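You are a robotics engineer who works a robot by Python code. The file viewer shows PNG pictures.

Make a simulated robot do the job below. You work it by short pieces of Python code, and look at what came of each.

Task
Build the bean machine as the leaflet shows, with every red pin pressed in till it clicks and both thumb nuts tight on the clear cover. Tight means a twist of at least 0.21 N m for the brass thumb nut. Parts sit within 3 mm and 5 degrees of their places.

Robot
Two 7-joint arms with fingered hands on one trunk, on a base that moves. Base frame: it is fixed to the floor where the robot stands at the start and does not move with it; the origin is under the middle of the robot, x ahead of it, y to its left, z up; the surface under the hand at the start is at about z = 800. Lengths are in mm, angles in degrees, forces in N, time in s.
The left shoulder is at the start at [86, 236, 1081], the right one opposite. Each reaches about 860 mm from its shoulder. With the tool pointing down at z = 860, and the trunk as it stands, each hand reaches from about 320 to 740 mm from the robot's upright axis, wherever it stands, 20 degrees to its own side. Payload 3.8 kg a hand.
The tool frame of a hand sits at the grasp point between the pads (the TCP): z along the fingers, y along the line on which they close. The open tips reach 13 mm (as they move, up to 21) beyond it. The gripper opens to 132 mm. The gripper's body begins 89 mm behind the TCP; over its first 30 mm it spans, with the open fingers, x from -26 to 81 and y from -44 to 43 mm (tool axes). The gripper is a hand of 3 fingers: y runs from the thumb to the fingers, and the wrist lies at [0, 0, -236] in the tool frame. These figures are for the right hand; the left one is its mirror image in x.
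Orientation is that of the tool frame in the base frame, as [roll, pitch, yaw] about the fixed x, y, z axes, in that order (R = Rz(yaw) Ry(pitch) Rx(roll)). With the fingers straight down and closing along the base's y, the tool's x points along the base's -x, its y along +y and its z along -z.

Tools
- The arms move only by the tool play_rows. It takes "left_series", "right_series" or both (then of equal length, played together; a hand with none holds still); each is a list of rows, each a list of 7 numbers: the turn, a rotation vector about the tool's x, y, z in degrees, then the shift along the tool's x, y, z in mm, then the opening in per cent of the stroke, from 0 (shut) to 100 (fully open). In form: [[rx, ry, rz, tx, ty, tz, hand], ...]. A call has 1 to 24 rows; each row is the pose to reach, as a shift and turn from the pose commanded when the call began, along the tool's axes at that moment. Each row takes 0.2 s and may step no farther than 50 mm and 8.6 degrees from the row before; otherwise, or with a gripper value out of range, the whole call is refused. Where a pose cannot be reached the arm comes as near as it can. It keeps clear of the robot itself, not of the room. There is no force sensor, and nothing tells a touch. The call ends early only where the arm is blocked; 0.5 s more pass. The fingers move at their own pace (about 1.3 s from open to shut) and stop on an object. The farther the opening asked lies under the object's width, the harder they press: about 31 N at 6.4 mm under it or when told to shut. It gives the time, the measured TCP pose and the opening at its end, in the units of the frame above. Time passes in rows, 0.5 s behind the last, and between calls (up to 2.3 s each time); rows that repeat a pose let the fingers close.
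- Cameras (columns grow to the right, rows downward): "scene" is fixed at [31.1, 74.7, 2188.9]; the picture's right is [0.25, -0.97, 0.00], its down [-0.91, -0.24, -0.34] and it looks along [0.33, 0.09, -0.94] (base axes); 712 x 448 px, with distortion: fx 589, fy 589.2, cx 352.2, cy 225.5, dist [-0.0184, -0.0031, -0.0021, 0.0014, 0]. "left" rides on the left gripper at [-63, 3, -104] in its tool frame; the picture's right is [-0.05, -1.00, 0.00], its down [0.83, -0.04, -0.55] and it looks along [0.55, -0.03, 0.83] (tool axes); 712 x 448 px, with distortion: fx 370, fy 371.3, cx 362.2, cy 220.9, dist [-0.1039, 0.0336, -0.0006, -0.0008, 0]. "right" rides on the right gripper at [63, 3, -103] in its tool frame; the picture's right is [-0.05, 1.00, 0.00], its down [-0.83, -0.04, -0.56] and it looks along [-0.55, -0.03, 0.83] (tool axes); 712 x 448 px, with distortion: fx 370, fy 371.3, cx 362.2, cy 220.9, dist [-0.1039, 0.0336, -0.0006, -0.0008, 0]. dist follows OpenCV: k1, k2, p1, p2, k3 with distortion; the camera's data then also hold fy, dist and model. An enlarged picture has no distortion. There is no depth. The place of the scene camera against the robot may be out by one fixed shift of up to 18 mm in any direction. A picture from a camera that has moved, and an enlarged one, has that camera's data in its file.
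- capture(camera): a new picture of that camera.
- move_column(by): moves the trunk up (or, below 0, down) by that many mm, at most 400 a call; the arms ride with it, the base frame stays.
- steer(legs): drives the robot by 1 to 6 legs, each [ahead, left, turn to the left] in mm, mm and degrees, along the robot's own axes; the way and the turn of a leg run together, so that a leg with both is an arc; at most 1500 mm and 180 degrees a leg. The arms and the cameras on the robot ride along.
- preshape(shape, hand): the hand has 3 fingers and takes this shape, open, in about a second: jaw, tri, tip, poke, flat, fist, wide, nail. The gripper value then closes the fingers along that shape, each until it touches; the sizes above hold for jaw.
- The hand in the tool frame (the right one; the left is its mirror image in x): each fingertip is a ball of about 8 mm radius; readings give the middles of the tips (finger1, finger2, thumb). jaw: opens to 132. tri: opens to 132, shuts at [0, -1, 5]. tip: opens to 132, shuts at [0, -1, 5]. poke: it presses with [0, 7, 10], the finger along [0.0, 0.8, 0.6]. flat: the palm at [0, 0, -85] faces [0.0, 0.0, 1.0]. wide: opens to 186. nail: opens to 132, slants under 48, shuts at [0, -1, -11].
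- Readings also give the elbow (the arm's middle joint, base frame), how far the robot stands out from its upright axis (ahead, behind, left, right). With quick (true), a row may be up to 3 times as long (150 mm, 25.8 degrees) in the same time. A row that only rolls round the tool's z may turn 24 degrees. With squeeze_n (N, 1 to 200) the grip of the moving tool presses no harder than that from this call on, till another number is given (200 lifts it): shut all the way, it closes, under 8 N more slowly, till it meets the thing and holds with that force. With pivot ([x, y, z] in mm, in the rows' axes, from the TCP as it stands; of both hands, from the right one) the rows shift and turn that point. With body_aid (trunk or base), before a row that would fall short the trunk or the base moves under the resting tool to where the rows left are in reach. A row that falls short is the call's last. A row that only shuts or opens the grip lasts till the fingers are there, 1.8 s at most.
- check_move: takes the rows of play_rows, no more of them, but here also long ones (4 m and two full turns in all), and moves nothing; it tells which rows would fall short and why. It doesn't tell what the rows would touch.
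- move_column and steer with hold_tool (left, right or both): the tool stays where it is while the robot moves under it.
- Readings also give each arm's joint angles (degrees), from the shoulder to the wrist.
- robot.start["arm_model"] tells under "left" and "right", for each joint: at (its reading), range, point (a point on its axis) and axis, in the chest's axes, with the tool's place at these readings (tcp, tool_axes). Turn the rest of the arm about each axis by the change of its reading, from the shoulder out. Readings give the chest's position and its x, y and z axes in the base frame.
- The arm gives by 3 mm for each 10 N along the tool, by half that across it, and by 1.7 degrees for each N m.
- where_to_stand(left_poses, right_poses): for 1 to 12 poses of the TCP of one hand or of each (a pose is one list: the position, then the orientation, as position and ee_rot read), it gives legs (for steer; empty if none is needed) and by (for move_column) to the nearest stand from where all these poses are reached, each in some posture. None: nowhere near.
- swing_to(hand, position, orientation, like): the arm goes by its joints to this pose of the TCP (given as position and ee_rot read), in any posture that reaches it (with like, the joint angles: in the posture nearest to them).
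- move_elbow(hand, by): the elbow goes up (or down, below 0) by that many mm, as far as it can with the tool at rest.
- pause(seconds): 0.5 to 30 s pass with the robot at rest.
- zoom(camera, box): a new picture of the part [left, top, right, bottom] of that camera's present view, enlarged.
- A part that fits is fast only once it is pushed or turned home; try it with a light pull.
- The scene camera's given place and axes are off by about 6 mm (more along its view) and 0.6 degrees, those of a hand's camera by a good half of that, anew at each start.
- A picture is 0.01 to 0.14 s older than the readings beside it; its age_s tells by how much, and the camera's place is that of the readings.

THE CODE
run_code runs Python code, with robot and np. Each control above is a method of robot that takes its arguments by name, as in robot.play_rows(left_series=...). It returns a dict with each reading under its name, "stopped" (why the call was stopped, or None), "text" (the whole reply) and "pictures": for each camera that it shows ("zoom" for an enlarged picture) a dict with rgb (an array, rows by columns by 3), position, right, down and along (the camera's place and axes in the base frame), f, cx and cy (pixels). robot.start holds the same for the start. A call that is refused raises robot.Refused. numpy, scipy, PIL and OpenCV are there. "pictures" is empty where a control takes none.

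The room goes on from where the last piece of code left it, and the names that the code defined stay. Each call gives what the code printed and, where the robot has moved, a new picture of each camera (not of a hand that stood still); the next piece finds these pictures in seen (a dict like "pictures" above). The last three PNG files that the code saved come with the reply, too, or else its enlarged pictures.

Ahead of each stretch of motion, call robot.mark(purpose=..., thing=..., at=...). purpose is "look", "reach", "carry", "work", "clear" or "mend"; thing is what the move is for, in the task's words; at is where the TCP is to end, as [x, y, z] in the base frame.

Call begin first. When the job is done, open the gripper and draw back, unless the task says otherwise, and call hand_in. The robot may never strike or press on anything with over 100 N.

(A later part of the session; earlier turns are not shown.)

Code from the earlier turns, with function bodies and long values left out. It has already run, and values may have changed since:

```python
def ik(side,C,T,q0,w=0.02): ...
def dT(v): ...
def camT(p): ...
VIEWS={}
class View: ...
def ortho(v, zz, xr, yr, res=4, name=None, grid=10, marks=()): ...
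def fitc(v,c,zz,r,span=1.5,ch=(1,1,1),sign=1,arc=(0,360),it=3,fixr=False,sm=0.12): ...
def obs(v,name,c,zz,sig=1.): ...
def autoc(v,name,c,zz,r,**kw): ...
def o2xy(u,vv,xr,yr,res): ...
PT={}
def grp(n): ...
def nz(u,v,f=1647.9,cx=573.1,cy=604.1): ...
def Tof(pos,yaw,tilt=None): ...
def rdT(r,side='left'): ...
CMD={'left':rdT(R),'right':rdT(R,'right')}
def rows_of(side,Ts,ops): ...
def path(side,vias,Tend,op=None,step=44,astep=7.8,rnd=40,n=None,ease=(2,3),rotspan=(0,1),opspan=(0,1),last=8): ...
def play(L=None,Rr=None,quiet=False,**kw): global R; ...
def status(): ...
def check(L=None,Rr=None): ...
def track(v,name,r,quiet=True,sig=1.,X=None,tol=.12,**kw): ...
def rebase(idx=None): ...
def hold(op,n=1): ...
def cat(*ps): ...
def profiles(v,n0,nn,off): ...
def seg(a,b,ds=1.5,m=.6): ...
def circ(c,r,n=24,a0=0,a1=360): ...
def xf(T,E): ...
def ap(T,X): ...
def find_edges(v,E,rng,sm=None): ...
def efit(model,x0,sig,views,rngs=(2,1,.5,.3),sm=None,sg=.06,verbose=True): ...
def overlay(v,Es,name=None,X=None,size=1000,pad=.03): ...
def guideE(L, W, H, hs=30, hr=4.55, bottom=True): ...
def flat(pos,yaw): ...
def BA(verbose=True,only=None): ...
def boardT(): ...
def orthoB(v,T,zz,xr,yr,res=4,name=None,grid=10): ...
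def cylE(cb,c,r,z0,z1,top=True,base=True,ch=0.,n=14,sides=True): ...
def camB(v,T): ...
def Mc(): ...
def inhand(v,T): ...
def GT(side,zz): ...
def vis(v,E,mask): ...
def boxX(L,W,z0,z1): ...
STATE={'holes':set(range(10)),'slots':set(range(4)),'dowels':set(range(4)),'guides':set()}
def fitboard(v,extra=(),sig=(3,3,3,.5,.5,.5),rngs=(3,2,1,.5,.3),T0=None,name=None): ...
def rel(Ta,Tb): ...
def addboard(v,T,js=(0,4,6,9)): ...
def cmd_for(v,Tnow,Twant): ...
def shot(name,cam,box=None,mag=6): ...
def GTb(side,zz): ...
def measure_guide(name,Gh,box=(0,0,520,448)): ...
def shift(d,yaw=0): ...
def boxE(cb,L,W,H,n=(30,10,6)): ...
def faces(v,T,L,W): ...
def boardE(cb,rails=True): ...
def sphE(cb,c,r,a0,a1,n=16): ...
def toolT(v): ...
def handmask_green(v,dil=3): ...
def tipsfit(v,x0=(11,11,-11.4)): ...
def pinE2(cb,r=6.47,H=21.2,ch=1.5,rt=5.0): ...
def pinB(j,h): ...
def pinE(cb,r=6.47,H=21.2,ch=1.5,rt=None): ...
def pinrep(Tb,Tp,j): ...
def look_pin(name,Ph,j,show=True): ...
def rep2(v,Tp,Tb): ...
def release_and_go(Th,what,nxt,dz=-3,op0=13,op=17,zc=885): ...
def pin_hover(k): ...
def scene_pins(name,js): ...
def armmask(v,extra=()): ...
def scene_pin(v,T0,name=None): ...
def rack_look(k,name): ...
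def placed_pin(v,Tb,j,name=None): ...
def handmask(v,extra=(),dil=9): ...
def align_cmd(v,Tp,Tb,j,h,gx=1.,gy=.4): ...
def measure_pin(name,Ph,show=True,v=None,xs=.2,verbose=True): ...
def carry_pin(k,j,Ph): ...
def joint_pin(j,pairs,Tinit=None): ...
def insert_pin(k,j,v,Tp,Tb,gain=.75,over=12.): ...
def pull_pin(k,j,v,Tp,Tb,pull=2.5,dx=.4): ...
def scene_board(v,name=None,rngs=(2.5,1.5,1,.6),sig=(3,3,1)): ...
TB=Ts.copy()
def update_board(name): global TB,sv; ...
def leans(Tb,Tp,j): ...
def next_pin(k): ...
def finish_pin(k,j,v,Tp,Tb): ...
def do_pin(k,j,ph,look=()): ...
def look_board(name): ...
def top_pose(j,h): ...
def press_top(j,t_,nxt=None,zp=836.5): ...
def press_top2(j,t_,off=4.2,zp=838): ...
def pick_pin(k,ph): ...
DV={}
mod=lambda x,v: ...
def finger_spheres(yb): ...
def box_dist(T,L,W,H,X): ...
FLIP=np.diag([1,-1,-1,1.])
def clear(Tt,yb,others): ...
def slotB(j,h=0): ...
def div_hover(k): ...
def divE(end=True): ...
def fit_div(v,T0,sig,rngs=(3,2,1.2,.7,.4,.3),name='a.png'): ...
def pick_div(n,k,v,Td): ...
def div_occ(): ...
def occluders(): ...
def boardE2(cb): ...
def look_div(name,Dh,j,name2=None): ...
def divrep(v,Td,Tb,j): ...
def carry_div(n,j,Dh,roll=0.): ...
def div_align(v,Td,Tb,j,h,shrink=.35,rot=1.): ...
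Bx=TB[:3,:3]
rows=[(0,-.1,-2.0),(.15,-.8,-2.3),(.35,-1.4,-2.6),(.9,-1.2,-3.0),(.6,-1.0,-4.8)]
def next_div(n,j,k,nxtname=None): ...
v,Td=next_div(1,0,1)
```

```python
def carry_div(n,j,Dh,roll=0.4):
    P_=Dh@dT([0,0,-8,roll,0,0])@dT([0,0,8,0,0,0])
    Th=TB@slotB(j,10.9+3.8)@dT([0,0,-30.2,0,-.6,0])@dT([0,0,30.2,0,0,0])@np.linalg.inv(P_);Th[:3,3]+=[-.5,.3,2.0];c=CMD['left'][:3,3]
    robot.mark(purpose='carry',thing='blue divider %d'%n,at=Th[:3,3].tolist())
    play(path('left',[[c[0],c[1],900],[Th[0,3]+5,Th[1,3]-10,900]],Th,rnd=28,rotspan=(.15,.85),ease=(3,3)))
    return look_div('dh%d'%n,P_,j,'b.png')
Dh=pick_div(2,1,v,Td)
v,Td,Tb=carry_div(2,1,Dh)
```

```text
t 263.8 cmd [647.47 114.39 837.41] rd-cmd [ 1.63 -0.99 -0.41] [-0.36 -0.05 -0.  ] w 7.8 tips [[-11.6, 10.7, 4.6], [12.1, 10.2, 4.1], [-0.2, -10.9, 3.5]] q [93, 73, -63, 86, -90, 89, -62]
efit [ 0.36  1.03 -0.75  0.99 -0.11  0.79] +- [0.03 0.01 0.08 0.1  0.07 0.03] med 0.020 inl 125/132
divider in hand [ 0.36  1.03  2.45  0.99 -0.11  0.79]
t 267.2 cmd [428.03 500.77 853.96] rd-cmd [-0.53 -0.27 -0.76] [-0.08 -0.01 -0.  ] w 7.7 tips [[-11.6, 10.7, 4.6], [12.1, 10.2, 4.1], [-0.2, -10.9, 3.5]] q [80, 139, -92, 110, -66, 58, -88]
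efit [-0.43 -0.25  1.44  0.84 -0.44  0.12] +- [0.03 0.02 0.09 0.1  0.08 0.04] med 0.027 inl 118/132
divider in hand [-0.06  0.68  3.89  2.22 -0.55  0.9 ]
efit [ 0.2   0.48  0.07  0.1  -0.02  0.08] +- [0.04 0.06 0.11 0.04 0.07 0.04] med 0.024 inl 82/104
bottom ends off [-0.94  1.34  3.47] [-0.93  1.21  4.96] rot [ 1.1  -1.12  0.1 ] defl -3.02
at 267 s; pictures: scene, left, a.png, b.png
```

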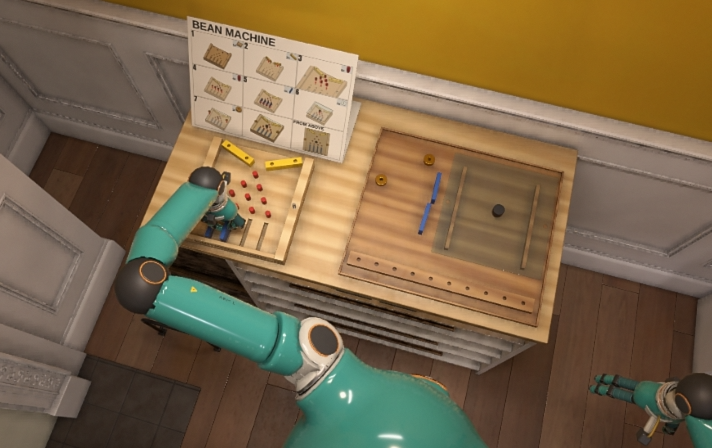

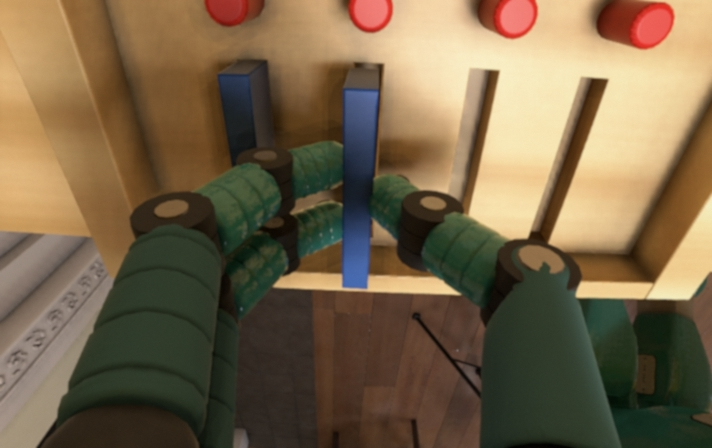

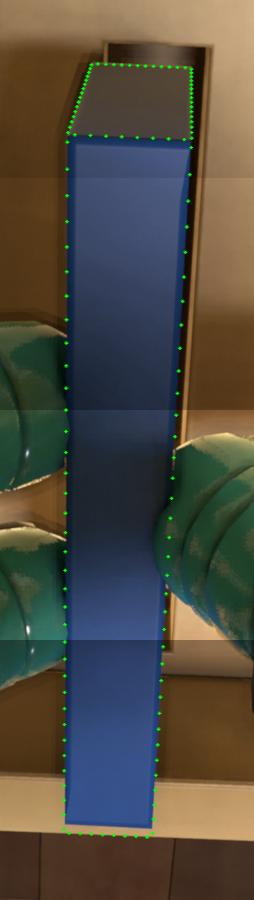

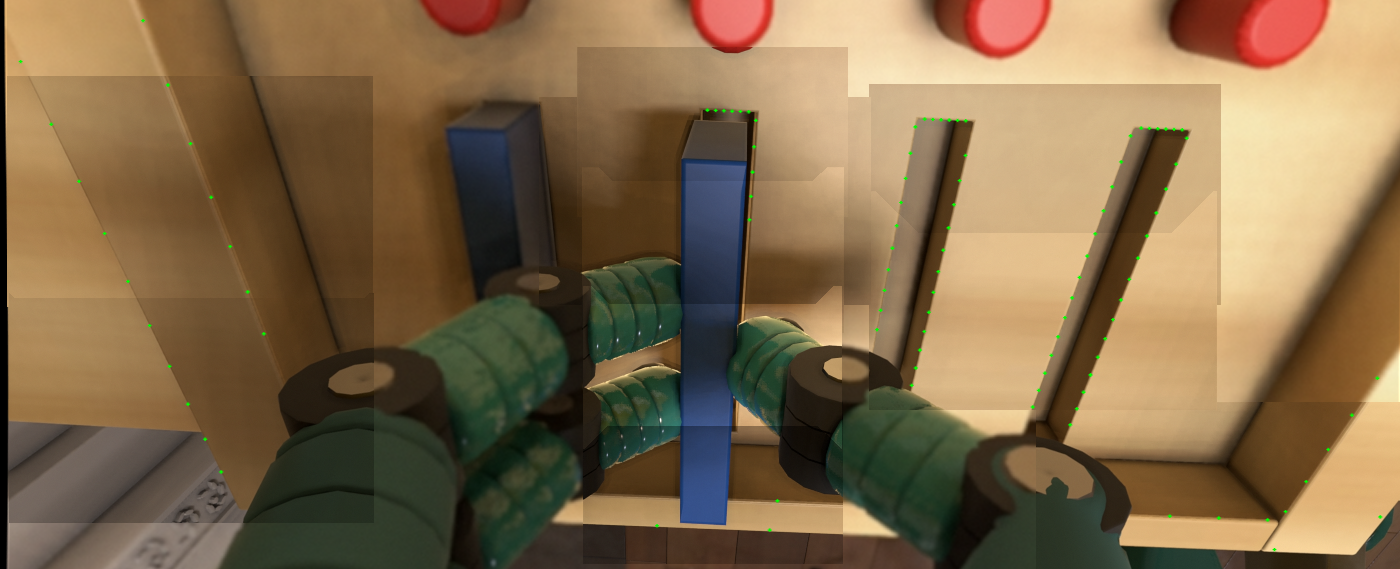

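```python
def fit_div(v,T0,sig,rngs=(3,2,1.2,.7,.4,.3),name='a.png',sunk=False):
    E=divE()
    if sunk: E=E[E[:,2]>-17]
    E=E[vis(v,xf(T0,E),np.zeros((448,712),np.uint8))];best=None
    for rg in (rngs,(1.,.6,.4,.3),(.6,.4,.3,.3)):
        x,sd=efit(lambda x,v:xf(T0@dT(x),E),np.zeros(6),sig,[v],rngs=rg,sg=.05,verbose=False);T=T0@dT(x)
        m=find_edges(v,xf(T,E),.3);e=((v.norm(xf(T,E)[:,:3])-m[0])*m[1]).sum(1)*m[3]
        c=v.sample(ap(T,[[37.3,y,0] for y in (-3,0,3)]+[[-37.3,y,0] for y in (-3,0,3)]));sc_=(np.exp(-(e/.1)**2)*m[2]).mean()+.3*(c[:,2]>c[:,0]).mean()
        if best is None or sc_>best[0]: best=(sc_,T)
    T=best[1]
    if name: overlay(v,[xf(T,E)],name,size=900,pad=.05)
    print('divider in hand',rel(FLIP,inhand(v,T)),'score %.2f'%best[0]);return T
Td=fit_div(v,toolT(v)@Dh@dT([0,0,-8,.6,0,0])@dT([0,0,8,0,0,0]),[1.5,1.5,1.5,3,2,2],rngs=(2,1.2,.7,.4,.3));b=divrep(v,Td,Tb,1)
```

```text
divider in hand [ 0.17  0.7   2.6   2.32 -0.04  0.92] score 1.10
bottom ends off [-0.91  1.31  2.53] [-0.91  1.16  3.33] rot [ 1.2  -0.61  0.11] defl -3.02
at 267 s; pictures: a.png
```

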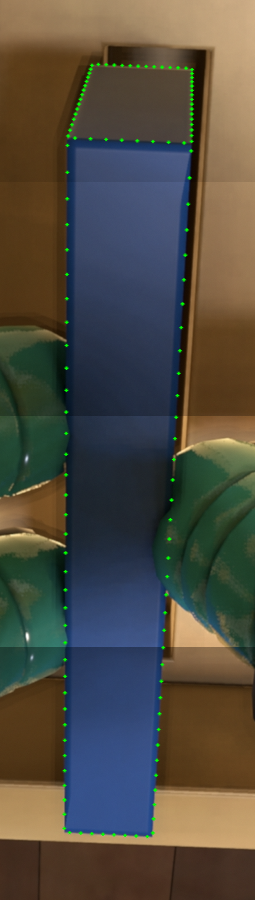

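```python
def look_div(name,Dh,j,name2=None,sunk=False):
    v=shot(name,'left',[310,30,410,310],5);Td=fit_div(v,toolT(v)@Dh,[1.5,1.5,1.5,3,2,2],rngs=(2,1.2,.7,.4,.3),sunk=sunk);ex=occluders()+[ap(Td,boxX(76,10,-30,0))]
    mask=handmask(v,ex);E=xf(TB,boardE(camB(v,TB)));uv=v.px(E[vis(v,E,mask),:3]);cand=[(x0,y0) for x0 in np.linspace(0,534,7) for y0 in np.linspace(0,336,7)]
    for _ in range(12):
        n=[((uv[:,0]>x0+4)&(uv[:,0]<x0+174)&(uv[:,1]>y0+4)&(uv[:,1]<y0+108)) for x0,y0 in cand];i=int(np.argmax([a.sum() for a in n]))
        if n[i].sum()<3: break
        v.add([*cand[i],cand[i][0]+178,cand[i][1]+112]);uv=uv[~n[i]]
    Tb=fitboard(v,ex,rngs=(3,2,1,.5,.3),name=name2);v.b=divrep(v,Td,Tb,j);return v,Td,Tb
def slide_div(n,j,v,Td,b,tag='d'):
    ox,oy=b[:,0].mean(),b[:,1].mean();h=b[:,2].min();sx=-np.sign(ox);sy=-np.sign(oy);x0=min(0,-ox-.6)
    rows=[(x0*.7,-.1*oy,-h*.5),(x0,-.15*oy,-h-1.3),(x0,-.65*oy,-h-1.6),(x0+.1,-oy+.35*sy,-h-1.9),(-ox+.3,-oy+.1*sy,-h-2.3),(-ox,-oy,-h-4.1)]
    robot.mark(purpose='work',thing='blue divider %d into its slot'%n,at=shift([0,0,-h-11])[:3,3].tolist())
    play(([shift(TB[:3,:3]@np.array(r)) for r in rows],[0]*6))
    v,Td,Tb=look_div('dh%d%s'%(n,tag),inhand(v,Td),j)
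    if v.b[:,2].max()>-1.2: print('NOT IN');return v,Td,Tb,False
    play(path('left',[],shift([0,0,-(v.b[:,2].mean()+9.8)-5.5]),n=4,ease=(0,1)))
    v,Td,Tb=look_div('dh%de'%n,inhand(v,Td),j,sunk=True);return v,Td,Tb,v.b[:,2].max()<-8.5
v,Td,Tb,ok=slide_div(2,1,v,Td,b)
if ok: v,Td=next_div(2,1,4)
```

```text
t 268.7 cmd [428.95 499.54 847.33] rd-cmd [ 0.55  0.06 -1.13] [-0.08  0.09 -0.  ] w 7.8 tips [[-12.0, 11.1, 3.5], [12.1, 10.2, 4.1], [-0.2, -10.9, 3.5]] q [80, 138, -93, 110, -66, 57, -87]
divider in hand [ 0.26  0.7   2.38  2.25 -0.24  0.9 ] score 1.09
efit [ 0.11 -0.05  0.64  0.06  0.09  0.11] +- [0.06 0.07 0.1  0.04 0.06 0.04] med 0.050 inl 78/97
bottom ends off [ 0.28 -0.37 -3.77] [ 0.29 -0.29 -2.78] rot [ 1.15 -0.74 -0.06] defl -2.38
t 269.7 cmd [428.95 499.54 835.31] rd-cmd [ 0.95 -0.14  3.69] [ 0.02 -0.11 -0.  ] w 8.3 tips [[-12.0, 10.4, 4.9], [12.1, 10.2, 4.1], [-0.2, -10.9, 3.5]] q [80, 138, -94, 110, -66, 56, -87]
divider in hand [0.25 0.67 3.51 2.3  0.17 0.8 ] score 1.11
efit [-0.15 -0.05 -0.05  0.26  0.08  0.22] +- [0.06 0.07 0.11 0.03 0.07 0.04] med 0.038 inl 76/91
bottom ends off [ 0.62 -0.62 -9.43] [ 0.62 -0.43 -9.25] rot [ 1.11 -0.13 -0.15] defl 2.45
t 274.7 cmd [576.86  37.49 857.5 ] rd-cmd [ 0.44 -0.39  0.9 ] [ 0.09 -0.21  0.07] w 17.5 tips [[-12.3, 15.2, 4.7], [12.3, 17.4, 5.1], [-0.8, -18.2, 4.1]] q [95, 68, -60, 99, -91, 94, -21]
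divider in hand [  1.29   1.33 -18.59   0.04  -0.3   -0.1 ] score 1.20
efit [0.03 0.   0.  ] +- [0.03 0.02 0.01] med 0.065 inl 172/246
board moved [0.03 0.   0.  ]
at 275 s; pictures: scene, left, a.png
```

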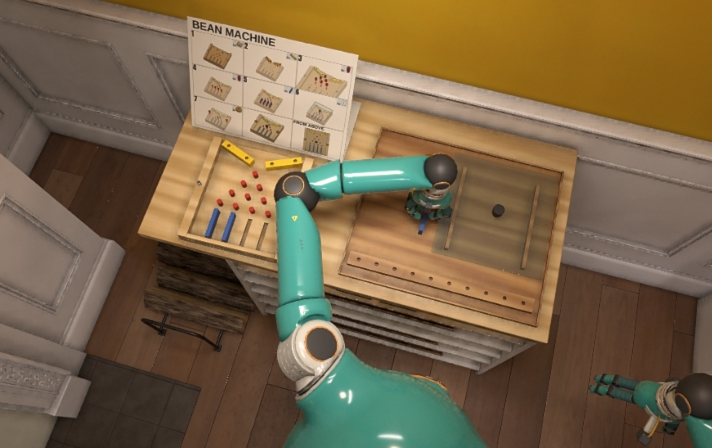

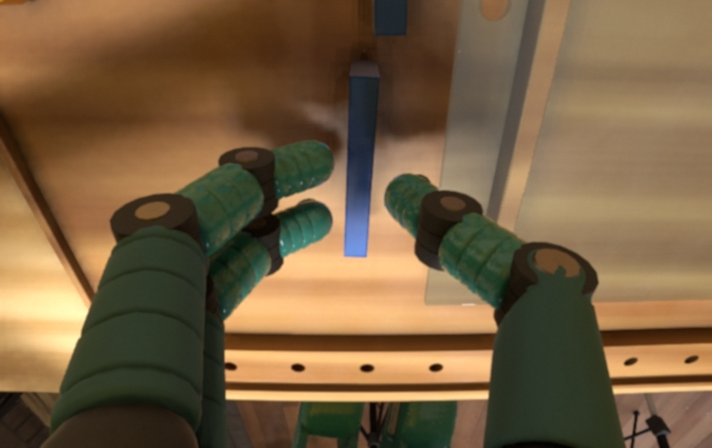

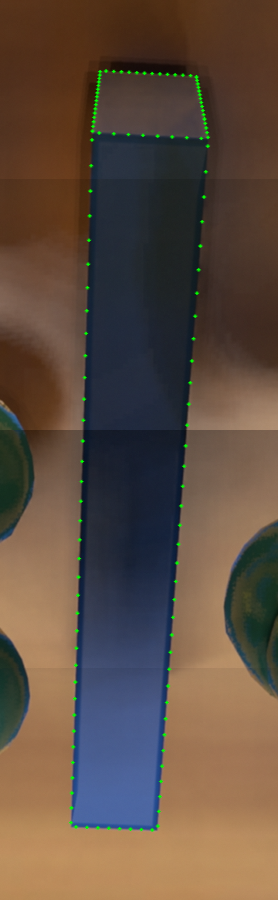

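```python
def carry_div(n,j,Dh):
    e=rel(FLIP,Dh);P_=Dh@dT([0,0,-8,max(0,2.3-e[3]),0,0])@dT([0,0,8,0,0,0])
    Th=TB@slotB(j,10.9+3.8)@dT([0,0,-30.2,0,-.6,0])@dT([0,0,30.2,0,0,0])@np.linalg.inv(P_);Th[:3,3]+=[-.5,0,2.3];c=CMD['left'][:3,3]
    robot.mark(purpose='carry',thing='blue divider %d'%n,at=Th[:3,3].tolist())
    play(path('left',[[c[0],c[1],900],[Th[0,3]+5,Th[1,3]-10,900]],Th,rnd=28,rotspan=(.15,.85),ease=(3,3)))
    return look_div('dh%d'%n,P_,j,'b.png')
Dh=pick_div(3,4,v,Td)
v,Td,Tb=carry_div(3,2,Dh)
```

```text
t 276.6 cmd [575.9   36.65 835.71] rd-cmd [ 2.3  -1.75  0.89] [ 0.09 -0.21  0.07] w 5.9 tips [[-12.2, 10.5, 5.2], [11.4, 11.6, 5.0], [-0.9, -9.7, 4.2]] q [93, 67, -60, 99, -93, 92, -21]
divider in hand [ 0.7  -0.36  3.73  2.58  0.12  0.38] score 1.18
t 280.2 cmd [428.72 457.25 852.94] rd-cmd [ 0.28  0.45 -2.44] [-0.08 -0.24  0.08] w 5.9 tips [[-12.2, 10.5, 5.2], [11.4, 11.6, 5.0], [-0.9, -9.7, 4.2]] q [78, 139, -87, 118, -70, 57, -76]
divider in hand [ 0.49 -0.45  3.61  3.21  0.04  0.44] score 1.06
efit [ 0.36 -0.55 -0.37 -0.17  0.07  0.35] +- [0.06 0.09 0.23 0.04 0.12 0.04] med 0.057 inl 39/59
bottom ends off [-0.63  1.34  2.41] [-0.63  1.52  3.01] rot [ 0.53 -0.46 -0.13] defl -3.26
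at 280 s; pictures: scene, left, a.png, b.png
```

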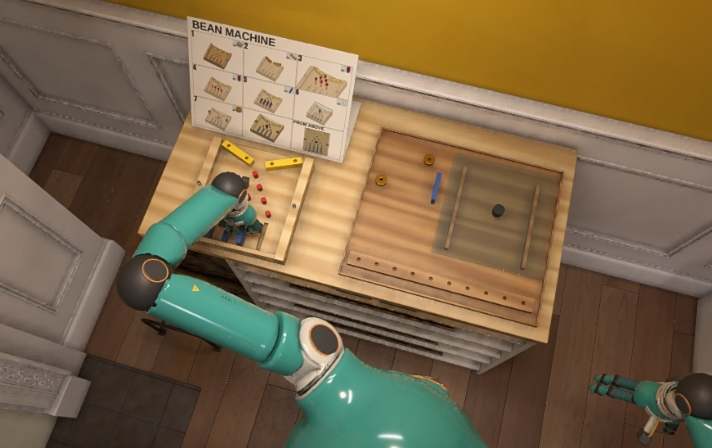

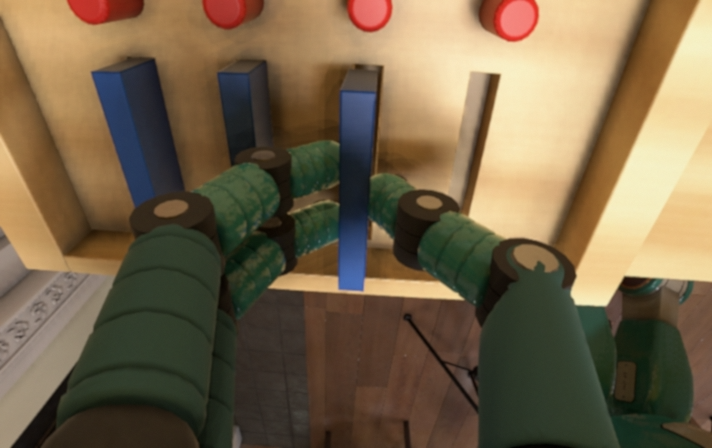

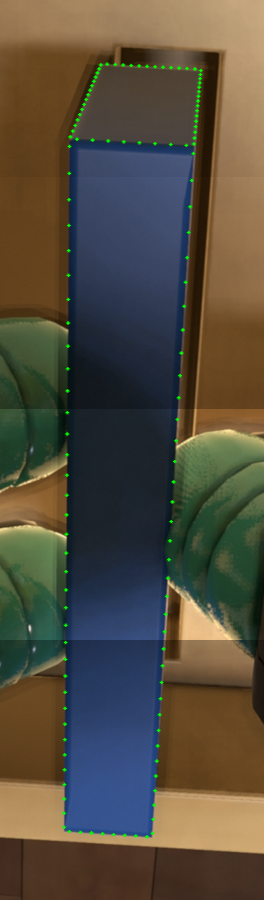

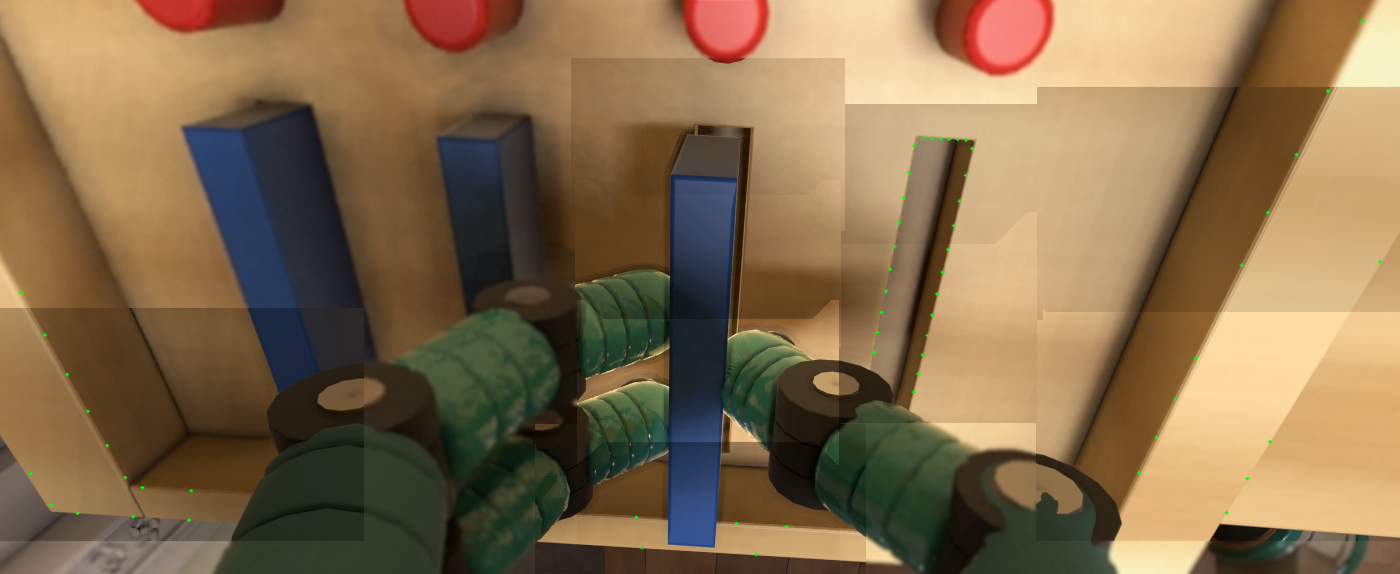

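```python
v,Td,Tb,ok=slide_div(3,2,v,Td,v.b)
if ok: v,Td=next_div(3,2,3)
```

```text
t 281.6 cmd [429.36 455.82 846.43] rd-cmd [ 1.54 -0.42 -0.53] [ 0.02 -0.14 -0.02] w 5.5 tips [[-12.2, 10.5, 5.2], [11.4, 11.6, 5.0], [-0.9, -9.7, 4.2]] q [78, 138, -87, 118, -70, 57, -75]
divider in hand [ 0.48 -0.07  3.51  2.21  0.09  0.51] score 1.13
efit [ 1.6   0.2  -0.2  -0.16  0.31  0.03] +- [0.06 0.09 0.24 0.04 0.12 0.04] med 0.034 inl 41/55
bottom ends off [ 0.22 -0.36 -2.94] [ 0.22 -0.51 -2.63] rot [-0.41 -0.23  0.12] defl -2.13
t 282.6 cmd [429.36 455.82 833.91] rd-cmd [0.64 0.58 3.19] [ 0.12 -0.34  0.18] w 5.5 tips [[-12.2, 10.5, 5.2], [11.4, 11.6, 5.0], [-0.9, -9.7, 4.2]] q [77, 137, -88, 118, -71, 55, -75]
divider in hand [ 0.4  -0.17  5.2   3.05  0.74  0.32] score 1.18
efit [ 1.15  1.31  0.48 -0.34  0.16  0.28] +- [0.06 0.1  0.24 0.04 0.12 0.05] med 0.045 inl 42/55
bottom ends off [ 1.05 -0.54 -8.55] [ 1.05 -0.2  -9.25] rot [ 0.08  0.53 -0.26] defl 2.58
t 287.3 cmd [665.33  27.05 857.5 ] rd-cmd [ 0.77 -1.65 -1.4 ] [-0.1 -0.1 -0. ] w 17.5 tips [[-11.9, 16.7, 4.9], [12.4, 16.2, 4.7], [0.1, -18.3, 4.1]] q [100, 58, -62, 73, -94, 94, -33]
divider in hand [  0.24  -0.47 -17.11  -0.2   -0.1    0.2 ] score 1.19
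efit [-0.03 -0.01 -0.  ] +- [0.03 0.02 0.01] med 0.083 inl 172/263
board moved [-0.03 -0.01 -0.  ]
at 287 s; pictures: scene, left, a.png
```

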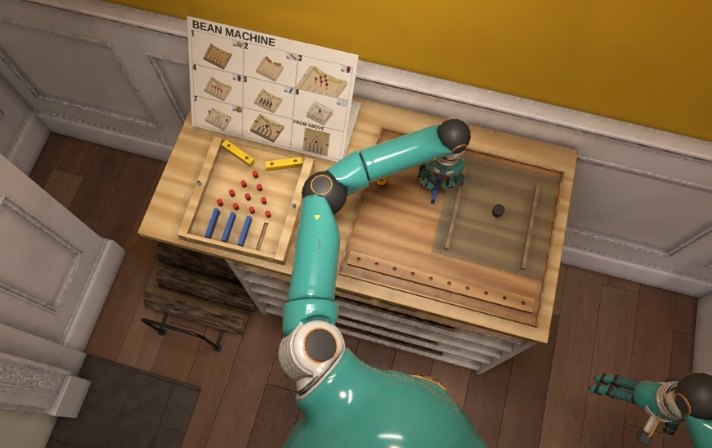

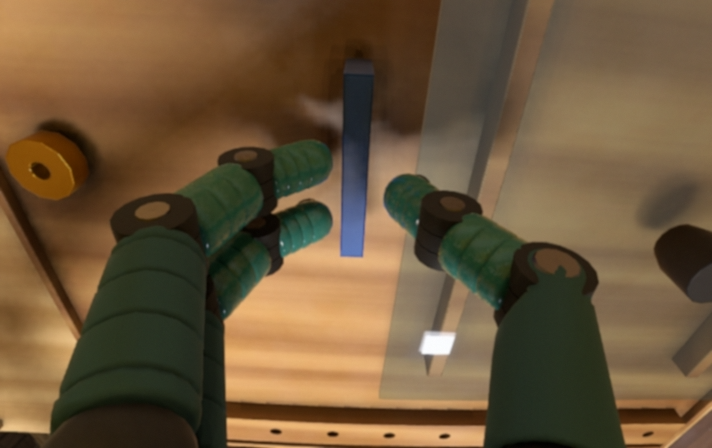

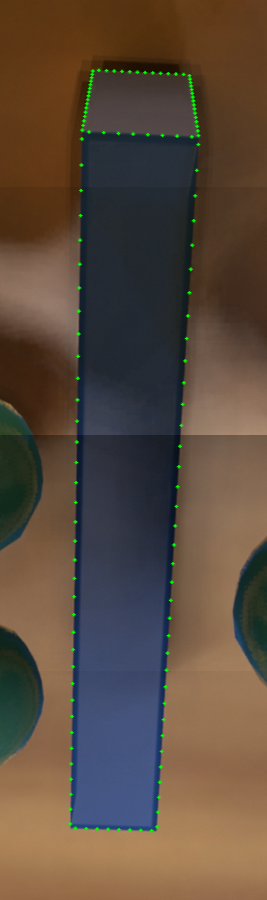

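```python
status()
```

```text
t 287.3 cmd [665.33  27.05 857.5 ] rd-cmd [ 0.77 -1.65 -1.4 ] [-0.1 -0.1 -0. ] w 17.5 tips [[-11.9, 16.7, 4.9], [12.4, 16.2, 4.7], [0.1, -18.3, 4.1]] q [100, 58, -62, 73, -94, 94, -33]
at 287 s; pictures: none, as the robot has not moved
```

```python
Dh=pick_div(4,3,v,Td); print(np.round(rel(FLIP,Dh),1)); v,Td,Tb=carry_div(4,3,Dh)
```

```text
t 289.4 cmd [665.16  27.58 837.19] rd-cmd [ 0.64 -1.18 -0.19] [-0.2 -0.2 -0. ] w 7.1 tips [[-12.8, 10.8, 5.3], [11.6, 11.4, 5.0], [-0.1, -9.7, 2.0]] q [98, 58, -62, 74, -94, 92, -33]
divider in hand [0.57 0.07 3.56 3.57 0.25 0.86] score 1.09
[0.6 0.1 3.6 3.6 0.3 0.9]
t 293.0 cmd [428.91 415.72 853.14] rd-cmd [ 0.59 -1.32 -3.04] [-0.05  0.1  -0.25] w 7.0 tips [[-12.8, 10.8, 5.3], [11.6, 11.4, 5.0], [-0.1, -9.7, 2.0]] q [76, 137, -81, 124, -74, 58, -66]
divider in hand [0.32 0.03 3.44 3.76 0.18 0.87] score 1.10
efit [-0.33 -1.53 -0.14 -0.11  0.33 -0.12] +- [0.19 0.27 0.64 0.18 0.3  0.17] med 0.022 inl 23/31
bottom ends off [-1.16  0.32  1.92] [-1.16  0.43  2.44] rot [ 0.21 -0.39 -0.08] defl -3.80
at 293 s; pictures: scene, left, a.png, b.png
```

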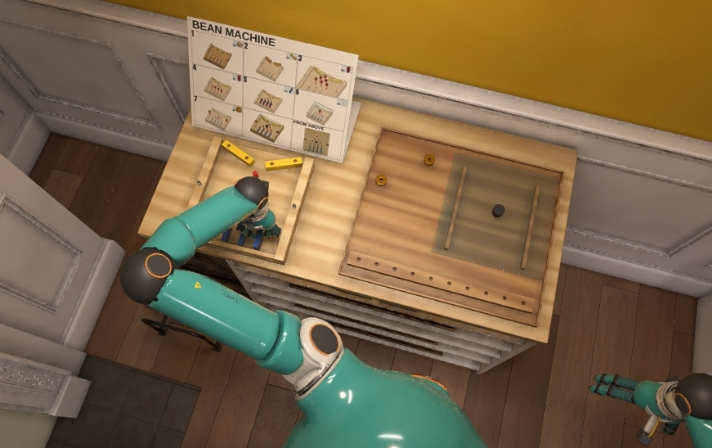

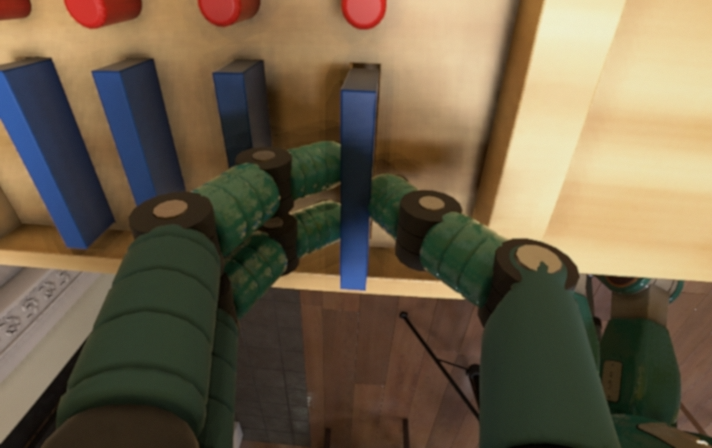

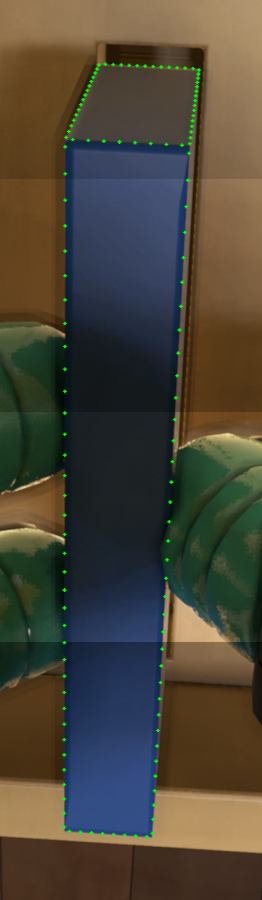

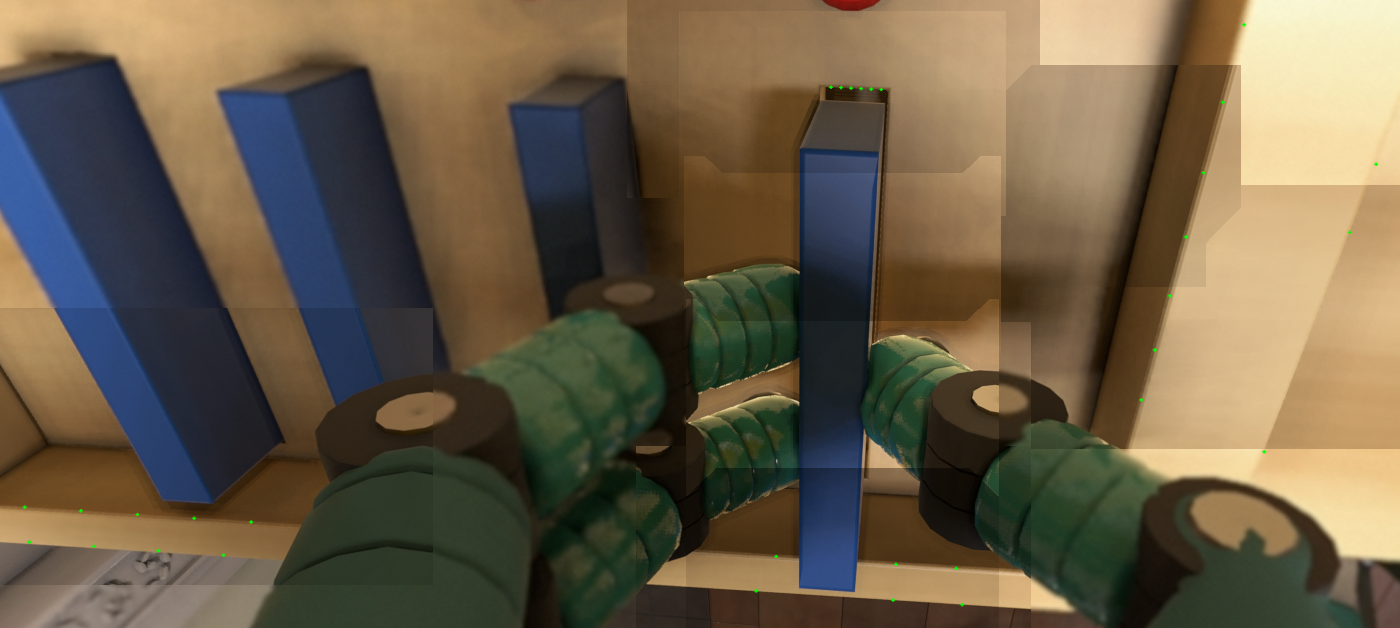

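```python
v,Td,Tb,ok=slide_div(4,3,v,Td,v.b);print(ok)
```

```text
t 294.5 cmd [430.07 415.36 847.12] rd-cmd [-1.07 -1.66 -1.82] [-0.05  0.1  -0.25] w 7.0 tips [[-12.8, 10.8, 5.3], [11.6, 11.4, 5.0], [-0.1, -9.7, 2.0]] q [76, 136, -82, 124, -74, 58, -66]
divider in hand [ 0.35  0.05  3.37  3.59 -0.02  0.9 ] score 1.09
efit [-0.21  0.45 -0.29 -0.07 -0.16  0.11] +- [0.59 0.21 0.51 0.14 0.23 0.14] med 0.035 inl 28/29
bottom ends off [ 0.69  0.35 -3.3 ] [ 0.7   0.62 -1.96] rot [ 0.1 -1.  -0.2] defl -2.52
t 295.5 cmd [430.07 415.36 834.45] rd-cmd [ 0.13 -0.26  2.95] [ 0.14 -0.11 -0.15] w 7.3 tips [[-12.0, 11.0, 4.2], [12.1, 9.0, 5.4], [-0.1, -9.7, 2.0]] q [75, 135, -82, 124, -75, 56, -65]
divider in hand [0.51 0.05 4.31 3.52 0.27 0.91] score 1.12
efit [ 0.41 -1.46  1.22  0.08 -0.1   0.12] +- [0.66 0.19 0.42 0.13 0.24 0.13] med 0.026 inl 30/31
bottom ends off [  0.44   0.56 -10.01] [ 0.44  0.76 -9.37] rot [-0.06 -0.48 -0.16] defl 2.16
True
at 296 s; pictures: scene, left, a.png
```

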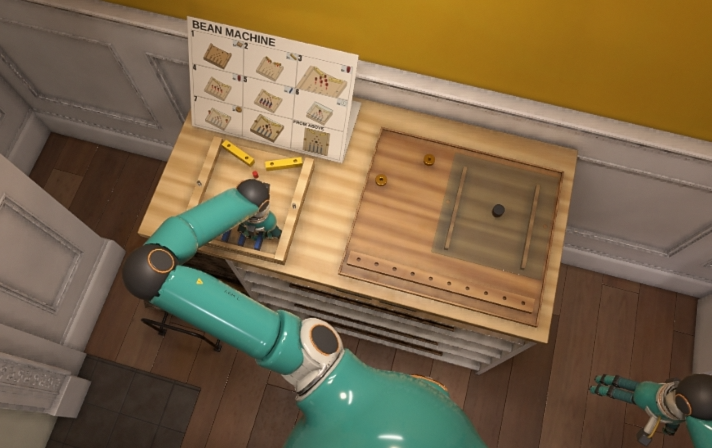

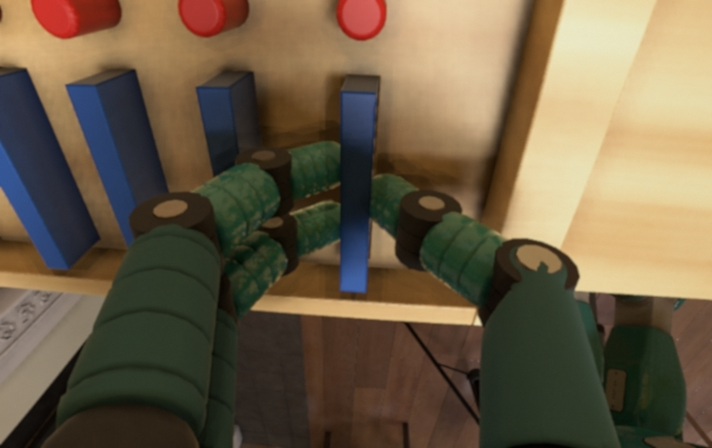

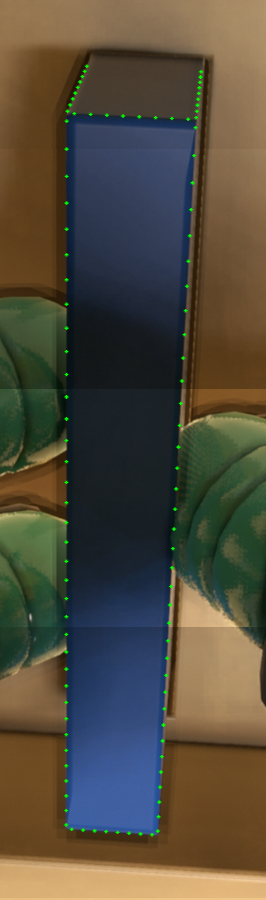

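```python
from PIL import Image
a=robot.zoom(camera='scene',box=[410,140,590,290])['pictures']['zoom']['rgb'];Image.fromarray(a).save('a.png')
a=robot.zoom(camera='scene',box=[185,90,305,165])['pictures']['zoom']['rgb'];Image.fromarray(a).save('b.png')
a=robot.zoom(camera='scene',box=[270,85,360,165])['pictures']['zoom']['rgb'];Image.fromarray(a).save('c.png')
```

```text
at 296 s; pictures: a.png, b.png, c.png
```

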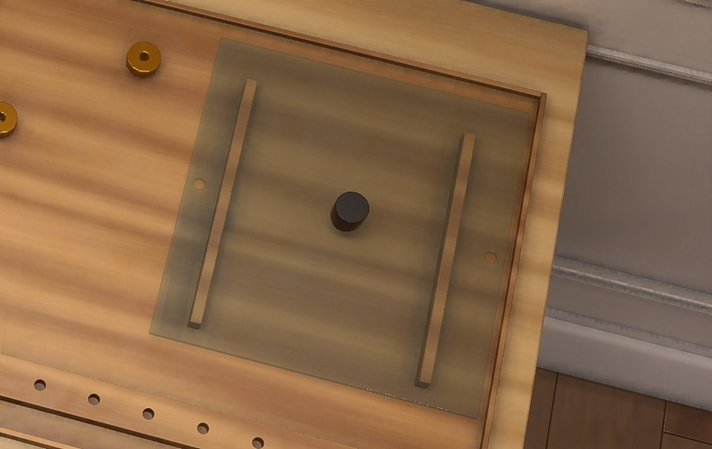

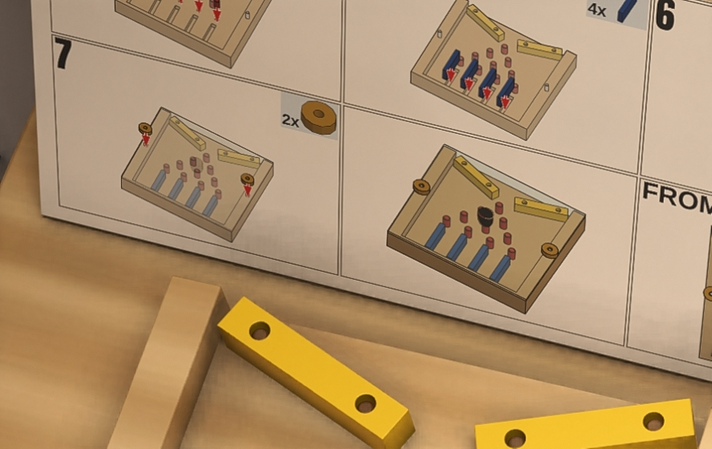

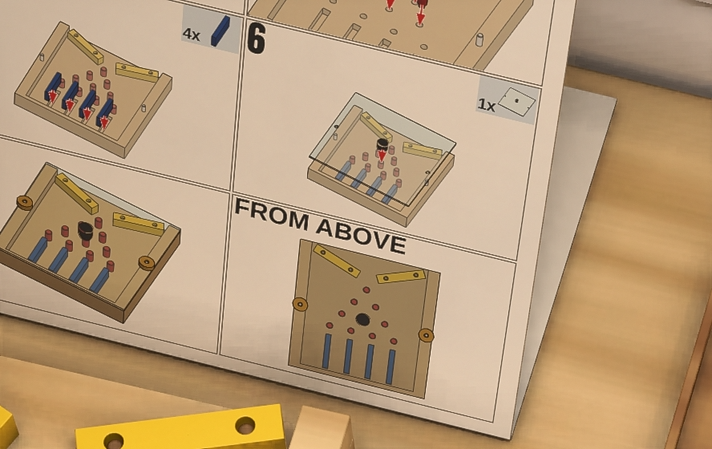

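```python
sc=shot('sc0','scene',[420,140,575,290]);ortho(sc,823,(470,800),(-290,30),.3,'a.png',10)
print(list(VIEWS.keys())[:20]);print({k:np.round(p,1) for k,p in PT.items()})
```

```text
['s0', 'r0', 's1', 'l1', 'r1', 's2', 'l2', 'l3', 'l4', 'l5', 'l6', 'l7', 'l8', 'l9', 'l10', 'l11', 'l12', 'l13', 'l14', 'l15']
{'gA0': array([714.1, 156.6, 827.3]), 'gA1': array([773.5, 164.8, 827.3]), 'gB0': array([560.9, 132.1, 827.3]), 'gB1': array([526.3, 181.1, 827.3]), 'h0': array([586.9, 479.9, 820.4]), 'h1': array([554.6, 500.4, 820.4]), 'h2': array([555.2, 458.5, 820.4]), 'h3': array([522.3, 520.9, 820.4]), 'h4': array([522.9, 479. , 820.4]), 'h5': array([523.6, 437. , 820.4]), 'h6': array([490. , 541.5, 820.4]), 'h7': array([490.6, 499.5, 820.4]), 'h8': array([491.3, 457.5, 820.4]), 'h9': array([491.9, 415.5, 820.4]), 'knob': array([ 639.4, -134.4,  845.1]), 'nA': array([654.7, 167.2, 822.6]), 'nB': array([742.6,  60.3, 822.6]), 'p0': array([433.6, 169.7, 841.7]), 'p1': array([432.8, 124.7, 841.7]), 'p2': array([432.2,  79.7, 841.7]), 'p3': array([431.6,  34.7, 841.7]), 'p4': array([431. , -10.3, 841.7]), 'p5': array([430.4, -55.3, 841.7]), 'p6': array([ 429.8, -100.2,  841.7]), 'p7': array([ 429.2, -145.2,  841.7]), 'p8': array([ 428.6, -190.2,  841.7]), 'p9': array([ 428. , -235.2,  841.7])}
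at 296 s; pictures: a.png
```

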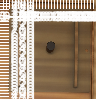

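```python
ortho(sc,823,(470,800),(-290,30),3,'a.png',20)
ortho(VIEWS['r0'],823,(470,800),(-290,30),3,'b.png',20)
ortho(VIEWS['r1'],823,(470,800),(-290,30),3,'c.png',20)
for k in('r0','r1'): print(VIEWS[k].T()[:3,3],len(VIEWS[k].tiles))
```

```text
[ 310.67  -17.1  1139.39] 16
[ 286.82 -120.86 1139.47] 12
at 296 s; pictures: a.png, b.png, c.png
```

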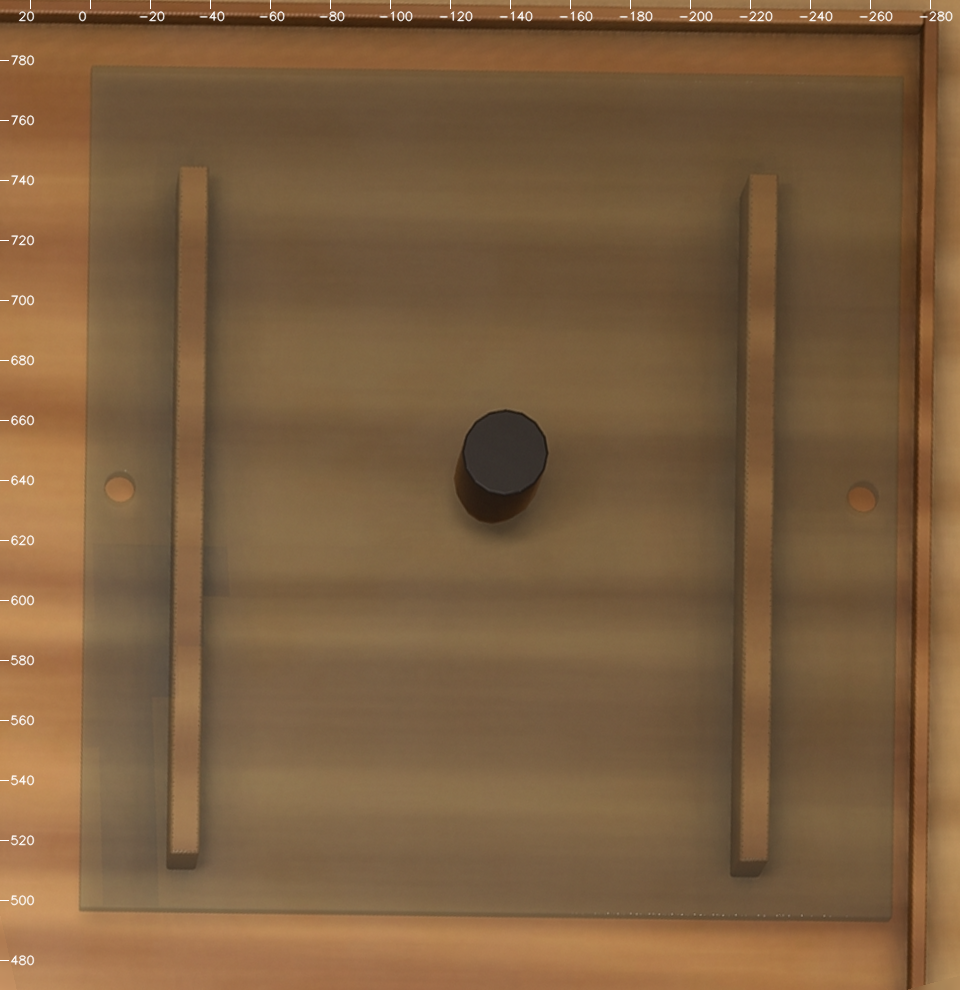

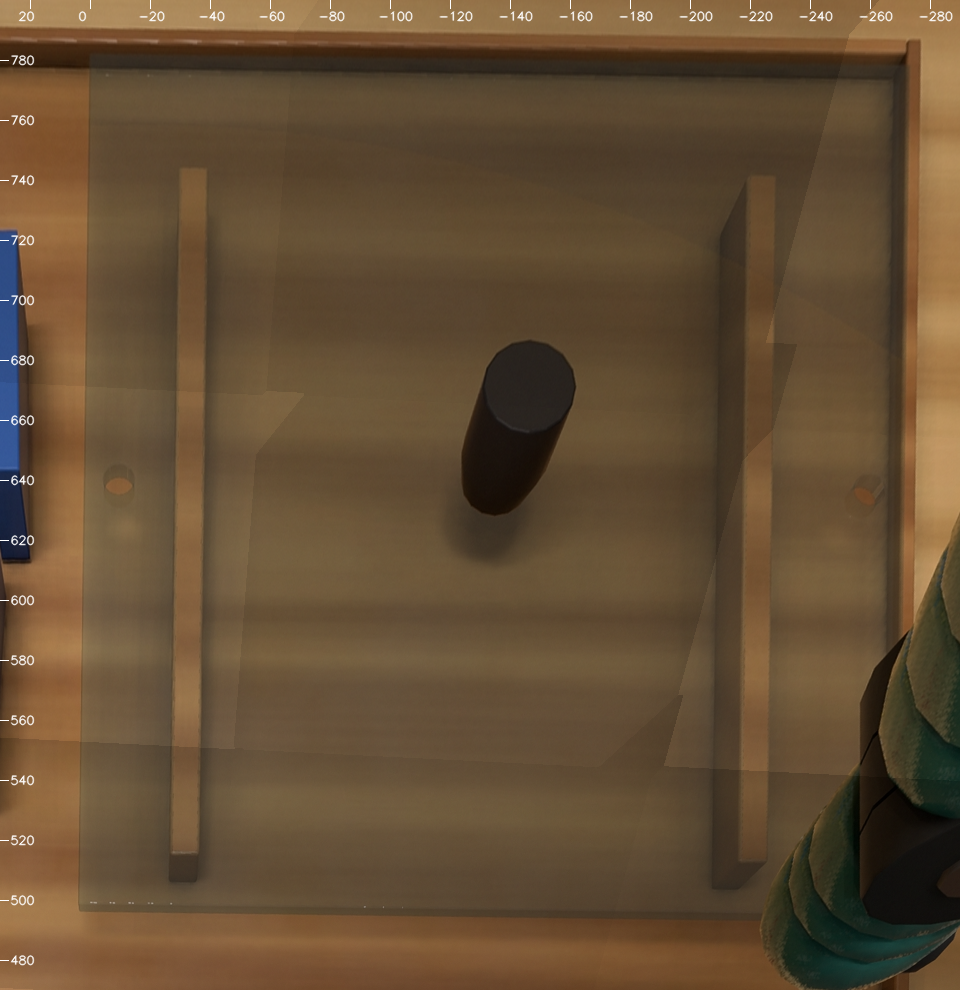

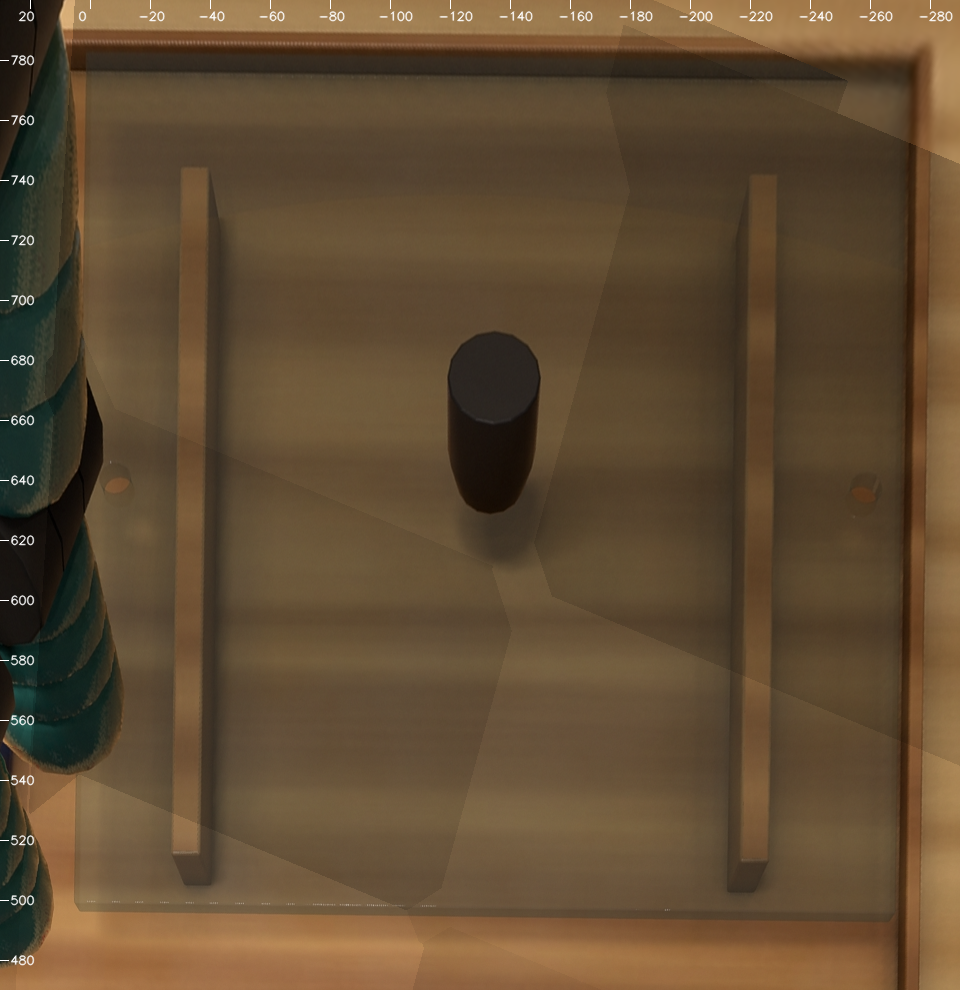

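```python
overlay(VIEWS['r1'],[circ([635,-133.5,855.1],13.6,24),circ([635,-133.5,826],10,24)],'a.png',size=700,pad=.02)
vr=shot('rc','right');Image.fromarray(robot.capture(camera='right')['pictures']['right']['rgb']).save('b.png')
ims=[ortho(vv,826,(625,647),(yy-11,yy+11),16,None,5) for vv in (sc,VIEWS['r0'],VIEWS['r1']) for yy in (-9.7,-256.7)]
Image.fromarray(np.vstack([np.hstack(ims[0::2]),np.hstack(ims[1::2])])).save('c.png')
```

```text
at 296 s; pictures: a.png, b.png, c.png
```

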